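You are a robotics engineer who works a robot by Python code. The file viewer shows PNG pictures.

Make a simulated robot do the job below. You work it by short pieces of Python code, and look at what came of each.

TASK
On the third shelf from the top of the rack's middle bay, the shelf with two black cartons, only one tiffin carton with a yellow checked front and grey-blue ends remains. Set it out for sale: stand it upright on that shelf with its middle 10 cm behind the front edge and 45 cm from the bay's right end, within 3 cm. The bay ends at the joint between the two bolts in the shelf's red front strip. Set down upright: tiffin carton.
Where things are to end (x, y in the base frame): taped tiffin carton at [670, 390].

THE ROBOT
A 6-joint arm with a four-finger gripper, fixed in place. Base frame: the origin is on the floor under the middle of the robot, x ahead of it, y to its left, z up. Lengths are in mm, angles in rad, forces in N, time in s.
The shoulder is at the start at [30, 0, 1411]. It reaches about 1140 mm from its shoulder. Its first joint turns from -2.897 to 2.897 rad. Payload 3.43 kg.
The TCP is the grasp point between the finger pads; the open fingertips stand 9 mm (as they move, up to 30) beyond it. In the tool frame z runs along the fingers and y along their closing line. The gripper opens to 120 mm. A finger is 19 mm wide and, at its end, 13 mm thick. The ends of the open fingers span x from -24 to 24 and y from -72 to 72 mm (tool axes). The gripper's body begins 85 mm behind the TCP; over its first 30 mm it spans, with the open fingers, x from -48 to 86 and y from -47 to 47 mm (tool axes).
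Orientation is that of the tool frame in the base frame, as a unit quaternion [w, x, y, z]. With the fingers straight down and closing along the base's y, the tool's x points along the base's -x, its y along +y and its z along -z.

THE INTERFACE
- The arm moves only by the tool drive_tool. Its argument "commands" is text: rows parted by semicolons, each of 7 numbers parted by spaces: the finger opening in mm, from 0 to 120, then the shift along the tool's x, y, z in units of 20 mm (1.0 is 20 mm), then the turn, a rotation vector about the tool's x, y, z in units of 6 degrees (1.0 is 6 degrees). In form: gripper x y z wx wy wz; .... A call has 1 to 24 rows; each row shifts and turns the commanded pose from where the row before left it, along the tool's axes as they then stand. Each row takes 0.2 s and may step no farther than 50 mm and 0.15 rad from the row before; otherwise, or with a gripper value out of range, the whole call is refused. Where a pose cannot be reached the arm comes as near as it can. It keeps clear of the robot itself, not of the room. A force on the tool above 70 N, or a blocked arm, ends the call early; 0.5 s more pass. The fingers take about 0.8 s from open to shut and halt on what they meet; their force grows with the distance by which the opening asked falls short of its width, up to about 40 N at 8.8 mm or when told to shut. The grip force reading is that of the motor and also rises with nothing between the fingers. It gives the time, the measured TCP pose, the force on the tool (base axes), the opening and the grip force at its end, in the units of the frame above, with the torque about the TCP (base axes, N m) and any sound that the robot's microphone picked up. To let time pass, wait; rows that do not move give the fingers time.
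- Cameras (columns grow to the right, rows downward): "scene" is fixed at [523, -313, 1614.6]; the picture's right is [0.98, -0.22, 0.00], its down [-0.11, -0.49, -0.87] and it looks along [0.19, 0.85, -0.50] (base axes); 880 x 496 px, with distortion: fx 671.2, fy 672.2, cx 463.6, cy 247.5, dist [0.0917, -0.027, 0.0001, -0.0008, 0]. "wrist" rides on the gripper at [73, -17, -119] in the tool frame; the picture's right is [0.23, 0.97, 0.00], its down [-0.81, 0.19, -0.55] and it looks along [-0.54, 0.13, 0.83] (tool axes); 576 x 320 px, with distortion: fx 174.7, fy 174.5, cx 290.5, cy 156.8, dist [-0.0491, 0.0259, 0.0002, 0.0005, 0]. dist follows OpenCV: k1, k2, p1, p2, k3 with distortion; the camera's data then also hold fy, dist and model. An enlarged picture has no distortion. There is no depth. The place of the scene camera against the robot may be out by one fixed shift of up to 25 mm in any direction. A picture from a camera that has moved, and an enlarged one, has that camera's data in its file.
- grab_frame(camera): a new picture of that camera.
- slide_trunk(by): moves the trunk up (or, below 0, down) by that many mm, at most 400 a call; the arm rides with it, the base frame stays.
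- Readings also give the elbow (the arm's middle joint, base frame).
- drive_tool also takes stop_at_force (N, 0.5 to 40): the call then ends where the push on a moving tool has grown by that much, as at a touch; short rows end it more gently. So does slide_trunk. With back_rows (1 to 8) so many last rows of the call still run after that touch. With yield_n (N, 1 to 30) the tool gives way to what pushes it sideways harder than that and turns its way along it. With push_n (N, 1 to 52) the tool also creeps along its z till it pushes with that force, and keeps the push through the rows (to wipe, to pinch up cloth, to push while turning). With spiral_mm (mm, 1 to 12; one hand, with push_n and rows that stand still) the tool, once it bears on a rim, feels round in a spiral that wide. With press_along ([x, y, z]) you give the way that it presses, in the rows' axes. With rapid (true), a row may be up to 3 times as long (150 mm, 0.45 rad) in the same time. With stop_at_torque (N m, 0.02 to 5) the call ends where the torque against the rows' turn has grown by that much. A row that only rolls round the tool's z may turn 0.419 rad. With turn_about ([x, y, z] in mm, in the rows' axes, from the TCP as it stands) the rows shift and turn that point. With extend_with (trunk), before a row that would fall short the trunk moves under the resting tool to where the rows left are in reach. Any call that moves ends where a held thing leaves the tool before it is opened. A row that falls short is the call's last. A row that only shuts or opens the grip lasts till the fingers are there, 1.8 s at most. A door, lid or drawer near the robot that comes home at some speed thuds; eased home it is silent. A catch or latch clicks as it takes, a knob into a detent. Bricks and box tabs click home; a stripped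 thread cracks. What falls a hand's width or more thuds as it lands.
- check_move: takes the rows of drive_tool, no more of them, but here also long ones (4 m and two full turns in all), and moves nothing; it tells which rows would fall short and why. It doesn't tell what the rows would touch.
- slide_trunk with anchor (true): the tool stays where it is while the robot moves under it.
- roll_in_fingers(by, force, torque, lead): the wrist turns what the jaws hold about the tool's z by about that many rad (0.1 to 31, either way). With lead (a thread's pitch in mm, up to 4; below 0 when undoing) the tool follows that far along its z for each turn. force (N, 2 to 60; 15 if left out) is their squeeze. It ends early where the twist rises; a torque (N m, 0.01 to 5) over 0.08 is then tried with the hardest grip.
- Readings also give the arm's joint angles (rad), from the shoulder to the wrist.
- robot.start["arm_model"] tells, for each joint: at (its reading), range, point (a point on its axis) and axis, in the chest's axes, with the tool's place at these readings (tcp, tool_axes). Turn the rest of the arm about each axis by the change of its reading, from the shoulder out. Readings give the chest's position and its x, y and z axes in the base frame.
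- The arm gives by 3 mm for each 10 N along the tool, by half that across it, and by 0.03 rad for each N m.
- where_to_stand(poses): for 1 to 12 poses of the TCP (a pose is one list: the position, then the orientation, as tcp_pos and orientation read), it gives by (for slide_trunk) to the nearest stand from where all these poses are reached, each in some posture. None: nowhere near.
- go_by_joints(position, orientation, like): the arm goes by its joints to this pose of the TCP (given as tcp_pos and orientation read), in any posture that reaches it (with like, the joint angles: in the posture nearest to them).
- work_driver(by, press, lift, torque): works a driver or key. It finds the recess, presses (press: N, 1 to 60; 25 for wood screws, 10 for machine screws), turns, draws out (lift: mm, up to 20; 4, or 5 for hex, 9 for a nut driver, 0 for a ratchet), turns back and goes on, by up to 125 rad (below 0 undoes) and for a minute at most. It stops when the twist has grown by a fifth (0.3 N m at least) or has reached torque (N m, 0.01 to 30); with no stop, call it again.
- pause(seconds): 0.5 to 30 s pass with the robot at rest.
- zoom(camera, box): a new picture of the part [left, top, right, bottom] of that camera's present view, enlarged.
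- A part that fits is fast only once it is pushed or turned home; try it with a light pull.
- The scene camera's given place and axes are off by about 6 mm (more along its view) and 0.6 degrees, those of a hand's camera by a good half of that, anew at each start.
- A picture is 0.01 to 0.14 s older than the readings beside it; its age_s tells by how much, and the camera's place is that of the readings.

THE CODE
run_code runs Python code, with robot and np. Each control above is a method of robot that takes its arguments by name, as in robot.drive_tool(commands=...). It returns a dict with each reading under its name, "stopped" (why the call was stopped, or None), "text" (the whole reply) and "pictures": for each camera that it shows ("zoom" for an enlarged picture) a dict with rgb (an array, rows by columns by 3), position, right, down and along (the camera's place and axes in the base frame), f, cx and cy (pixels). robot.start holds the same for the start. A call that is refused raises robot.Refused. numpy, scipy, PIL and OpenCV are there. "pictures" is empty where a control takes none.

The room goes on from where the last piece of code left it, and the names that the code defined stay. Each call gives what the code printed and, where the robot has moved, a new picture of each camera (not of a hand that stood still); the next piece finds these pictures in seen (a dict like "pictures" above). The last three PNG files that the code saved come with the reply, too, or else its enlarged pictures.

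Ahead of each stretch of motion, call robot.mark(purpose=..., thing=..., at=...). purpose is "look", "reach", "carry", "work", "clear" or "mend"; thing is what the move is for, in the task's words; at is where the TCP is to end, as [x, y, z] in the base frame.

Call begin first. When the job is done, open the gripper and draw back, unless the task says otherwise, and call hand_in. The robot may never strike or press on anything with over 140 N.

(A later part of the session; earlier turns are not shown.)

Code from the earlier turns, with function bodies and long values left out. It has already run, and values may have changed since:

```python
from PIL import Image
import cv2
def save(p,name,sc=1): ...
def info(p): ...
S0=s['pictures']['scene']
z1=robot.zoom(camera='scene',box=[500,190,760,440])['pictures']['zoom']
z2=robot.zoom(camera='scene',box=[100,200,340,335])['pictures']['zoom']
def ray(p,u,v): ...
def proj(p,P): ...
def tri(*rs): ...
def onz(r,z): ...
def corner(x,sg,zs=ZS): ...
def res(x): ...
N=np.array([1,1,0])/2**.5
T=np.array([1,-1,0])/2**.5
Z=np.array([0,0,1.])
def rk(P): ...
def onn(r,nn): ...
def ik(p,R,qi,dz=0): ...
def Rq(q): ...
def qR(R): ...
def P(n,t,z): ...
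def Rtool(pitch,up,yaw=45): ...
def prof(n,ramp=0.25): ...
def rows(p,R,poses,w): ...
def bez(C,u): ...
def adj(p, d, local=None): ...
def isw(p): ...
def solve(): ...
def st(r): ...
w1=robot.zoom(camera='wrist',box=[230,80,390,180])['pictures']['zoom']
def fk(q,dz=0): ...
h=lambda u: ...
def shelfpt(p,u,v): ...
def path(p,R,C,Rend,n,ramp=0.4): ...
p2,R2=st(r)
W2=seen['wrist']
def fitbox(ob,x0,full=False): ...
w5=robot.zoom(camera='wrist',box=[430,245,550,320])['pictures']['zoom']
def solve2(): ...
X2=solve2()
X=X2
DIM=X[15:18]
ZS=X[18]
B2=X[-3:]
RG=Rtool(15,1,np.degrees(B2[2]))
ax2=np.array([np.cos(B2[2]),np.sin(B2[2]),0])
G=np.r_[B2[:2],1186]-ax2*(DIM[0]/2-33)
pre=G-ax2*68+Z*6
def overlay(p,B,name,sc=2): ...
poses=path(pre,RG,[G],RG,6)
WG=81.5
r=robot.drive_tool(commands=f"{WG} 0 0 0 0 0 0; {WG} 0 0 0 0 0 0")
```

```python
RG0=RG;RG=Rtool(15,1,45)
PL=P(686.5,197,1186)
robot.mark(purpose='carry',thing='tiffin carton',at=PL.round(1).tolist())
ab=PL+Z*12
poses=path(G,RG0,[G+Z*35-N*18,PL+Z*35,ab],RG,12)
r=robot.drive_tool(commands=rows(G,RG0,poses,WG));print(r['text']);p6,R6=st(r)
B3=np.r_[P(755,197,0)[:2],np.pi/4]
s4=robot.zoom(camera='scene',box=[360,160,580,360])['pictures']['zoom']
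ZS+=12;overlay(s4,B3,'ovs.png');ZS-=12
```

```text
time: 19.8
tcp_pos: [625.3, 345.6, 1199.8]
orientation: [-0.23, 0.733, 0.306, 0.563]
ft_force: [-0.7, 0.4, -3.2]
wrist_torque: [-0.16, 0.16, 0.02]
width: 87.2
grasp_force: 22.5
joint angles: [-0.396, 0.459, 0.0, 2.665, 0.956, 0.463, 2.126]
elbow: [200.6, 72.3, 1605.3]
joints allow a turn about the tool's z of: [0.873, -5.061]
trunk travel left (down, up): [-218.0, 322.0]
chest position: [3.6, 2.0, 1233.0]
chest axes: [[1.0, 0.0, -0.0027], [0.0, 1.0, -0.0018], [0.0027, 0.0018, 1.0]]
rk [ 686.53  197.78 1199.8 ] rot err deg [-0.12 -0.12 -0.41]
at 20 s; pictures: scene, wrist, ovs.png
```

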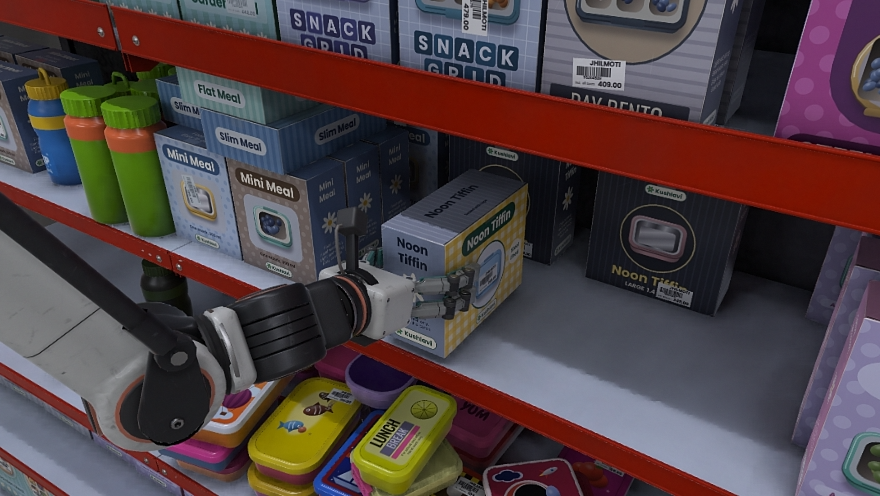

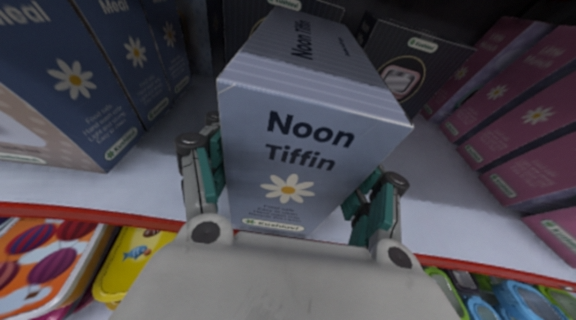

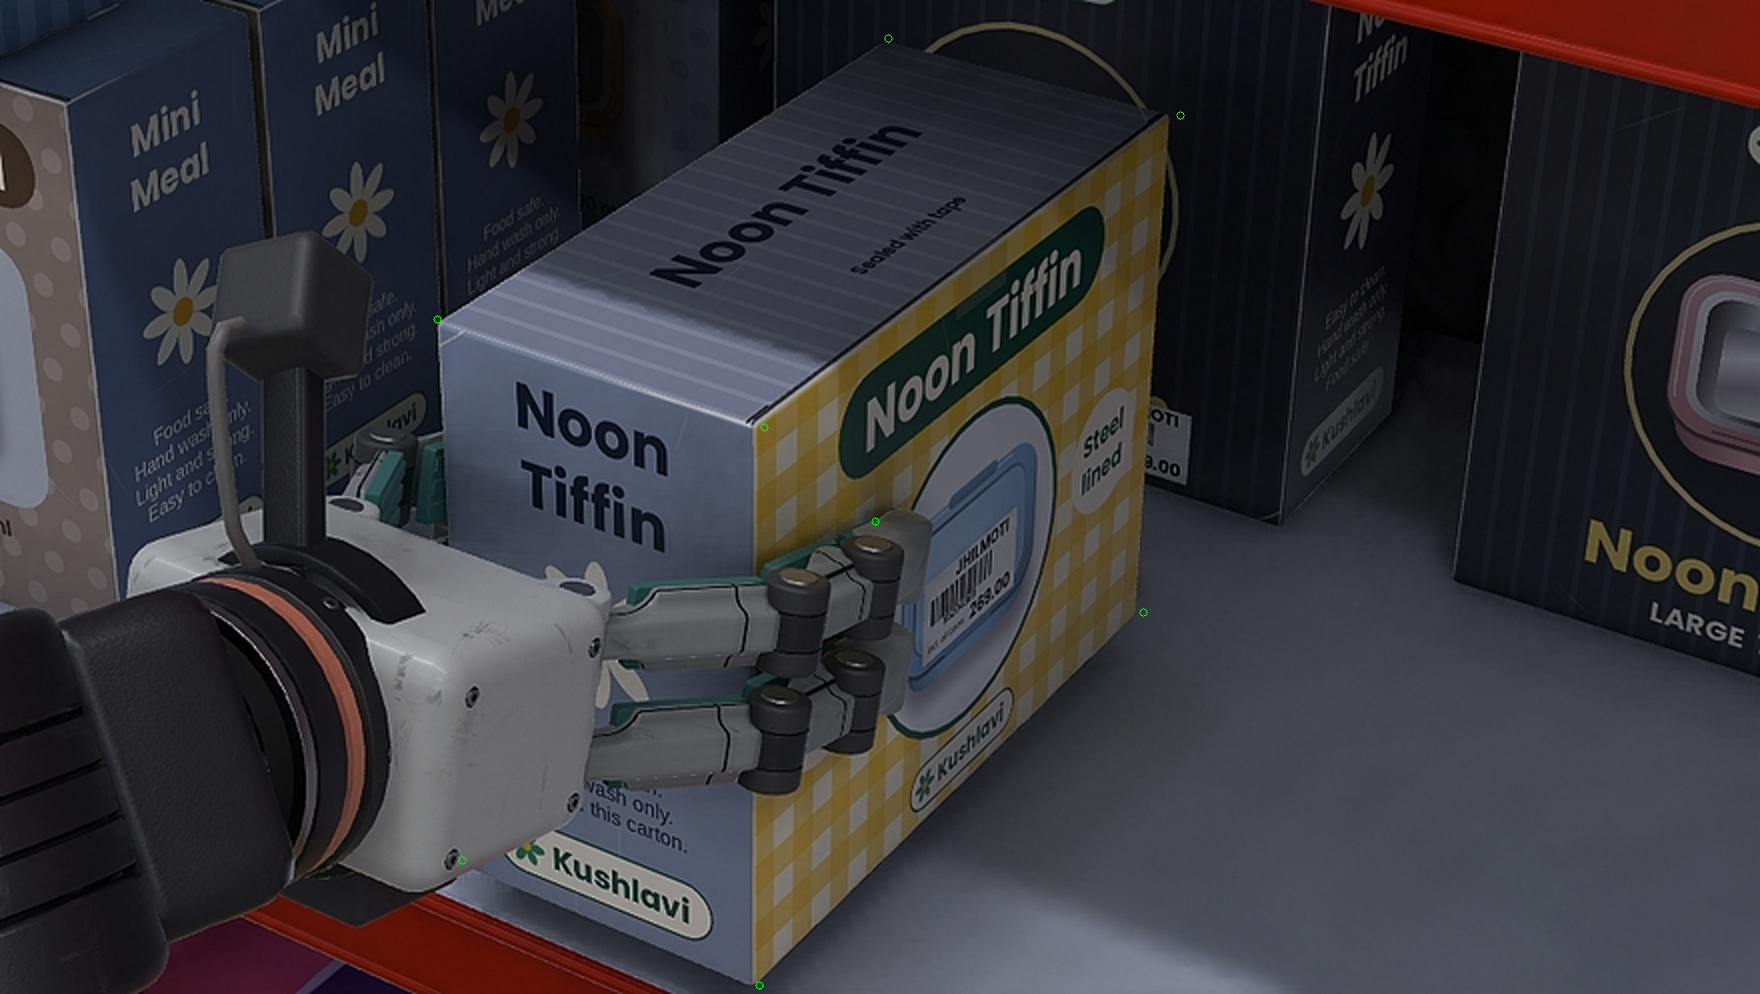

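```python
poses=[(ab-Z*d+N*min(d,8)/8*1.0,RG) for d in (3,6.5,9.5,11.5,13,14.5)]
r=robot.drive_tool(commands=rows(ab,RG,poses,WG),stop_at_force=4);print(r['text']);p7,R7=st(r)
```

```text
time: 21.4
tcp_pos: [624.8, 347.1, 1187.4]
orientation: [-0.232, 0.733, 0.305, 0.563]
ft_force: [0.0, -1.0, -0.2]
wrist_torque: [0.09, 0.07, 0.06]
width: 87.2
grasp_force: 23.1
joint angles: [-0.398, 0.494, 0.0, 2.698, 0.963, 0.461, 2.124]
elbow: [210.0, 76.0, 1597.2]
joints allow a turn about the tool's z of: [0.873, -5.061]
trunk travel left (down, up): [-219.0, 321.0]
chest position: [3.5, 1.8, 1233.0]
chest axes: [[1.0, 0.0, -0.0027], [0.0, 1.0, -0.0016], [0.0027, 0.0016, 1.0]]
stopped in row 6: the force on the tool changed by as much as was asked; the commanded pose now lies on the row's line, as far along as the tool got
rk [ 687.24  196.36 1187.4 ] rot err deg [-0.01 -0.02 -0.19]
at 21 s; pictures: scene, wrist
```

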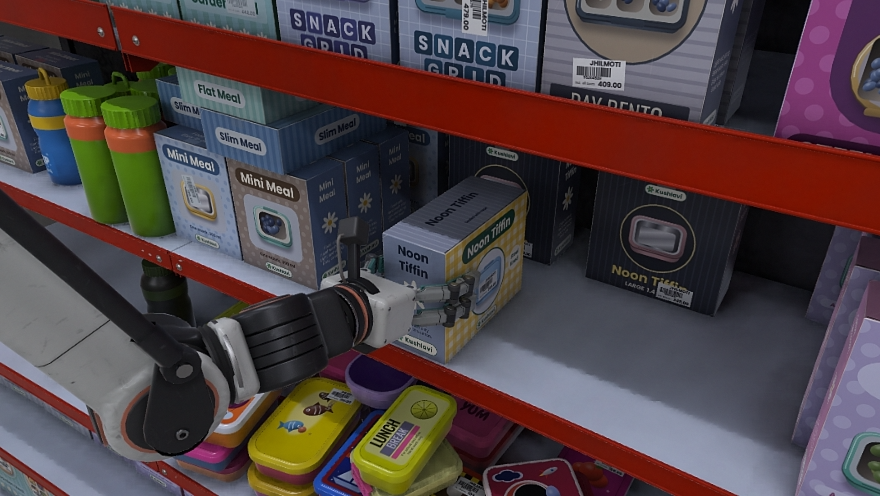

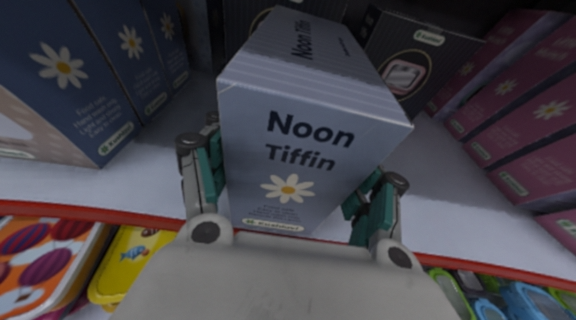

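```python
out=p7-RG[:,2]*120
cmd="120 0 0 0 0 0 0; "+rows(p7,RG,path(p7,RG,[out],RG,7),120)
t=robot.check_move(commands=cmd)['text'];print(t)
if 'every row is in reach' in t:
    robot.mark(purpose='clear',thing='tiffin carton',at=out.round(1).tolist())
    r=robot.drive_tool(commands=cmd);print(r['text']);p8,R8=st(r)
    s5=robot.zoom(camera='scene',box=[360,165,580,375])['pictures']['zoom'];overlay(s5,B3,'ovs.png')
    w7=robot.zoom(camera='wrist',box=[170,10,450,200])['pictures']['zoom'];overlay(w7,B3,'ovw.png')
```

```text
every row is in reach
time: 23.9
tcp_pos: [542.8, 264.4, 1217.5]
orientation: [-0.231, 0.733, 0.305, 0.562]
ft_force: [-0.1, -0.5, -0.7]
wrist_torque: [0.0, 0.02, -0.01]
width: 119.8
grasp_force: 0.1
joint angles: [-0.274, 0.258, 0.0, 2.733, 1.075, 0.569, 1.995]
elbow: [131.5, 28.4, 1635.4]
joints allow a turn about the tool's z of: [0.873, -4.887]
trunk travel left (down, up): [-219.0, 321.0]
chest position: [2.3, 1.8, 1231.6]
chest axes: [[1.0, 0.0, -0.0021], [0.0, 1.0, -0.0012], [0.0021, 0.0012, 1.0]]
rk [ 570.78  196.86 1217.5 ] rot err deg [-0.06 -0.14 -0.23]
at 24 s; pictures: scene, wrist, ovs.png, ovw.png
```

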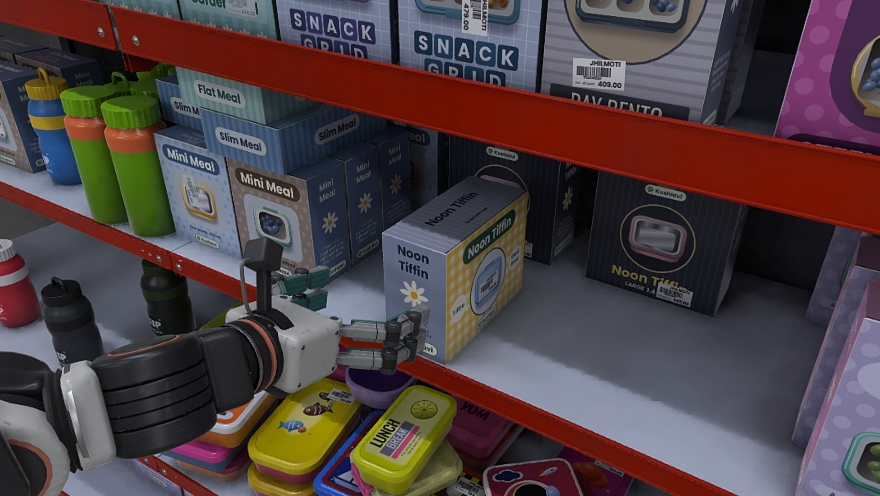

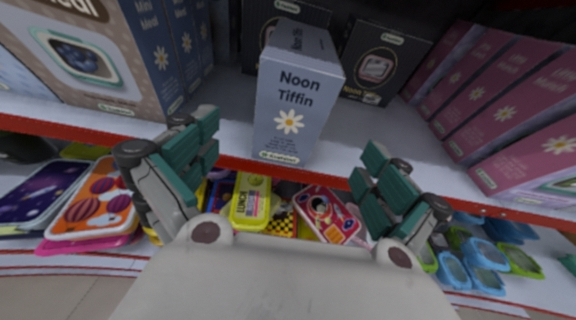

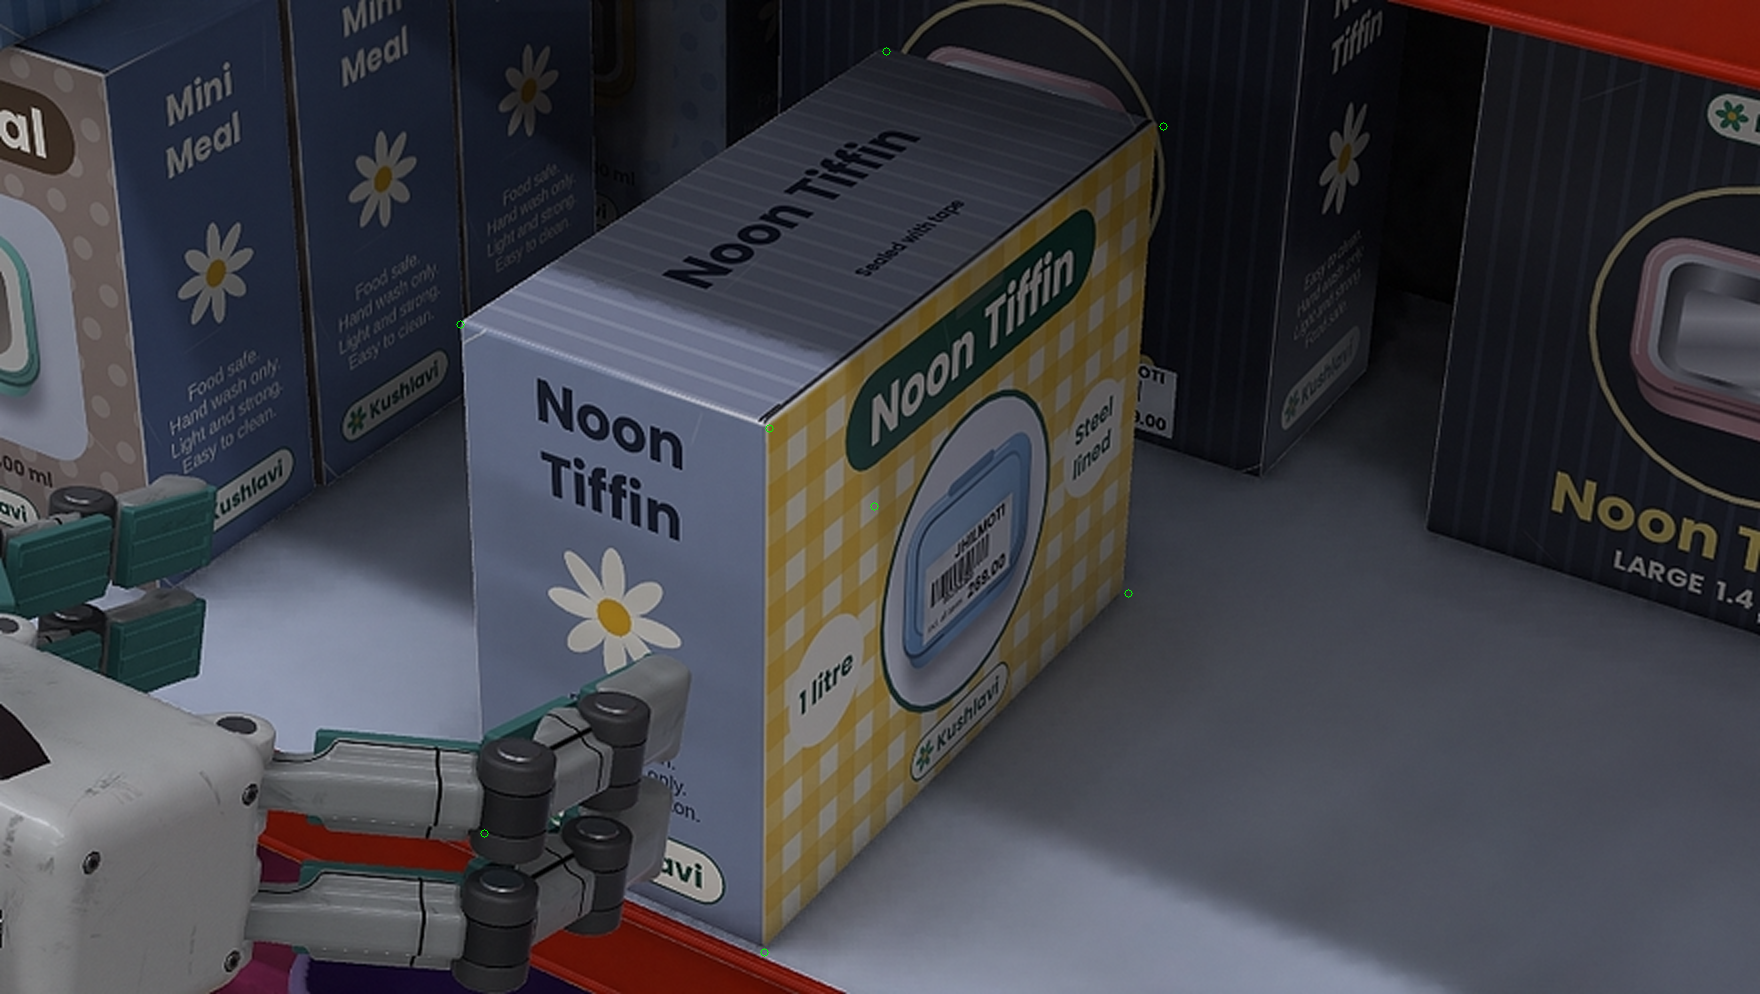

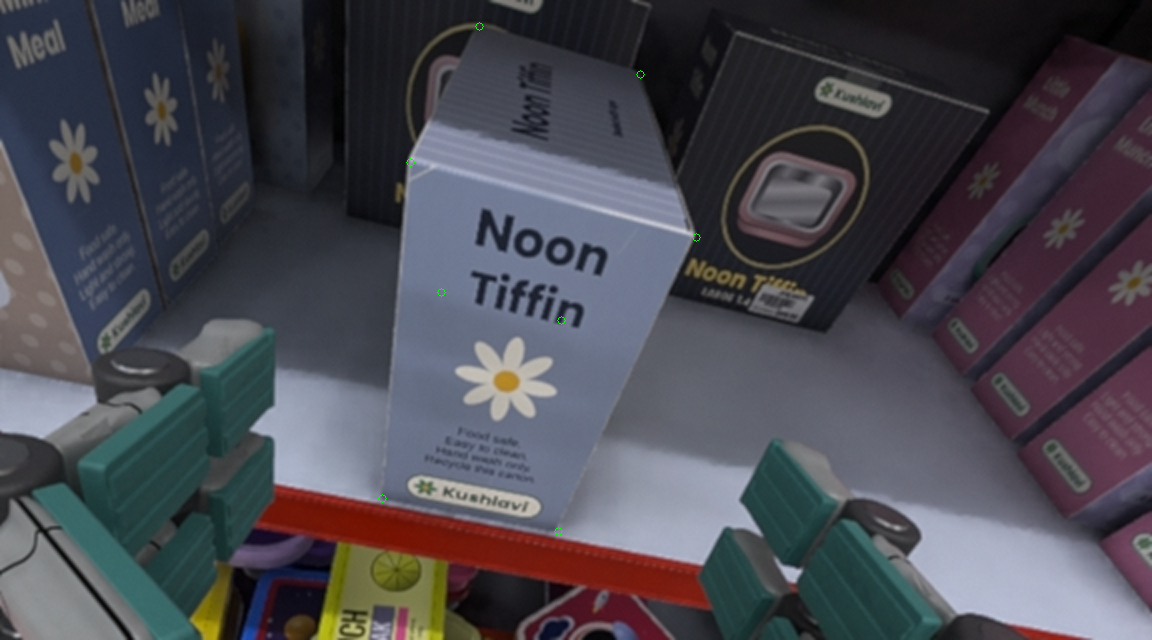

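```python
BF=fitbox([(p,h(u),h(v),sg) for p,u,v,sg in [(s5,463,322,(-1,-1,1)),(s5,765,426,(-1,1,1)),(s5,886,50,(1,-1,1)),(s5,1156,122,(1,1,1)),(s5,763,949,(-1,1,0)),(s5,1124,589,(1,1,0)),(w7,384,496,(-1,-1,0)),(w7,558,530,(-1,1,0)),(w7,412,160,(-1,-1,1)),(w7,694,235,(-1,1,1))]],B3)
cF=rk(np.r_[BF[:2],ZS]);print('behind edge',cF[0]-shelfpt(w7,h(600),h(544))[0],'from right joint',shelfpt(w5,h(555),h(316))[1]-cF[1])
SF=robot.grab_frame(camera='scene')['pictures']['scene']
d=np.abs(cv2.GaussianBlur(SF['rgb'].astype(float),(0,0),1)-cv2.GaussianBlur(S0['rgb'].astype(float),(0,0),1))
Image.fromarray(np.clip(d*4,0,255).astype('uint8')).save('diff.png');save(SF,'final.png')
```

```text
xy [673.09 395.76] rk [ 755.79  196.11 1100.74] yaw 45.277657547606495  [-1.25  0.42  2.03  0.   -1.25 -0.13  1.75  0.51  0.99  0.15  0.5   0.44
 -1.3   0.39 -0.35 -0.27 -1.74  0.41 -0.03  0.03]
behind edge 102.67675588560178 from right joint 450.12724319735867
at 24 s; pictures: diff.png, final.png
```

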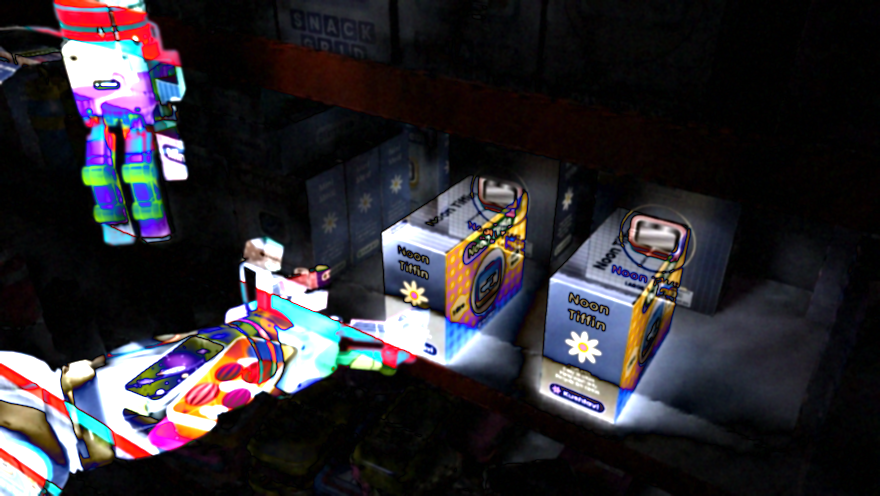

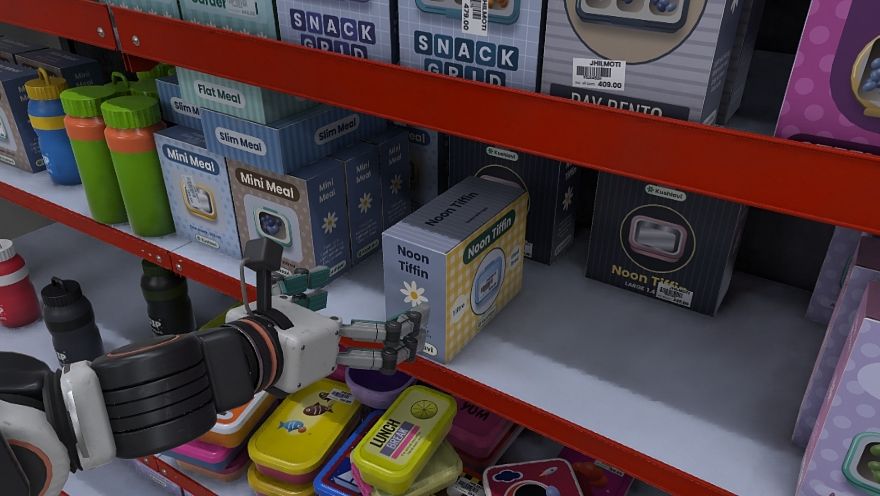

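Request:
hand_in()

```text
Handed in.
```

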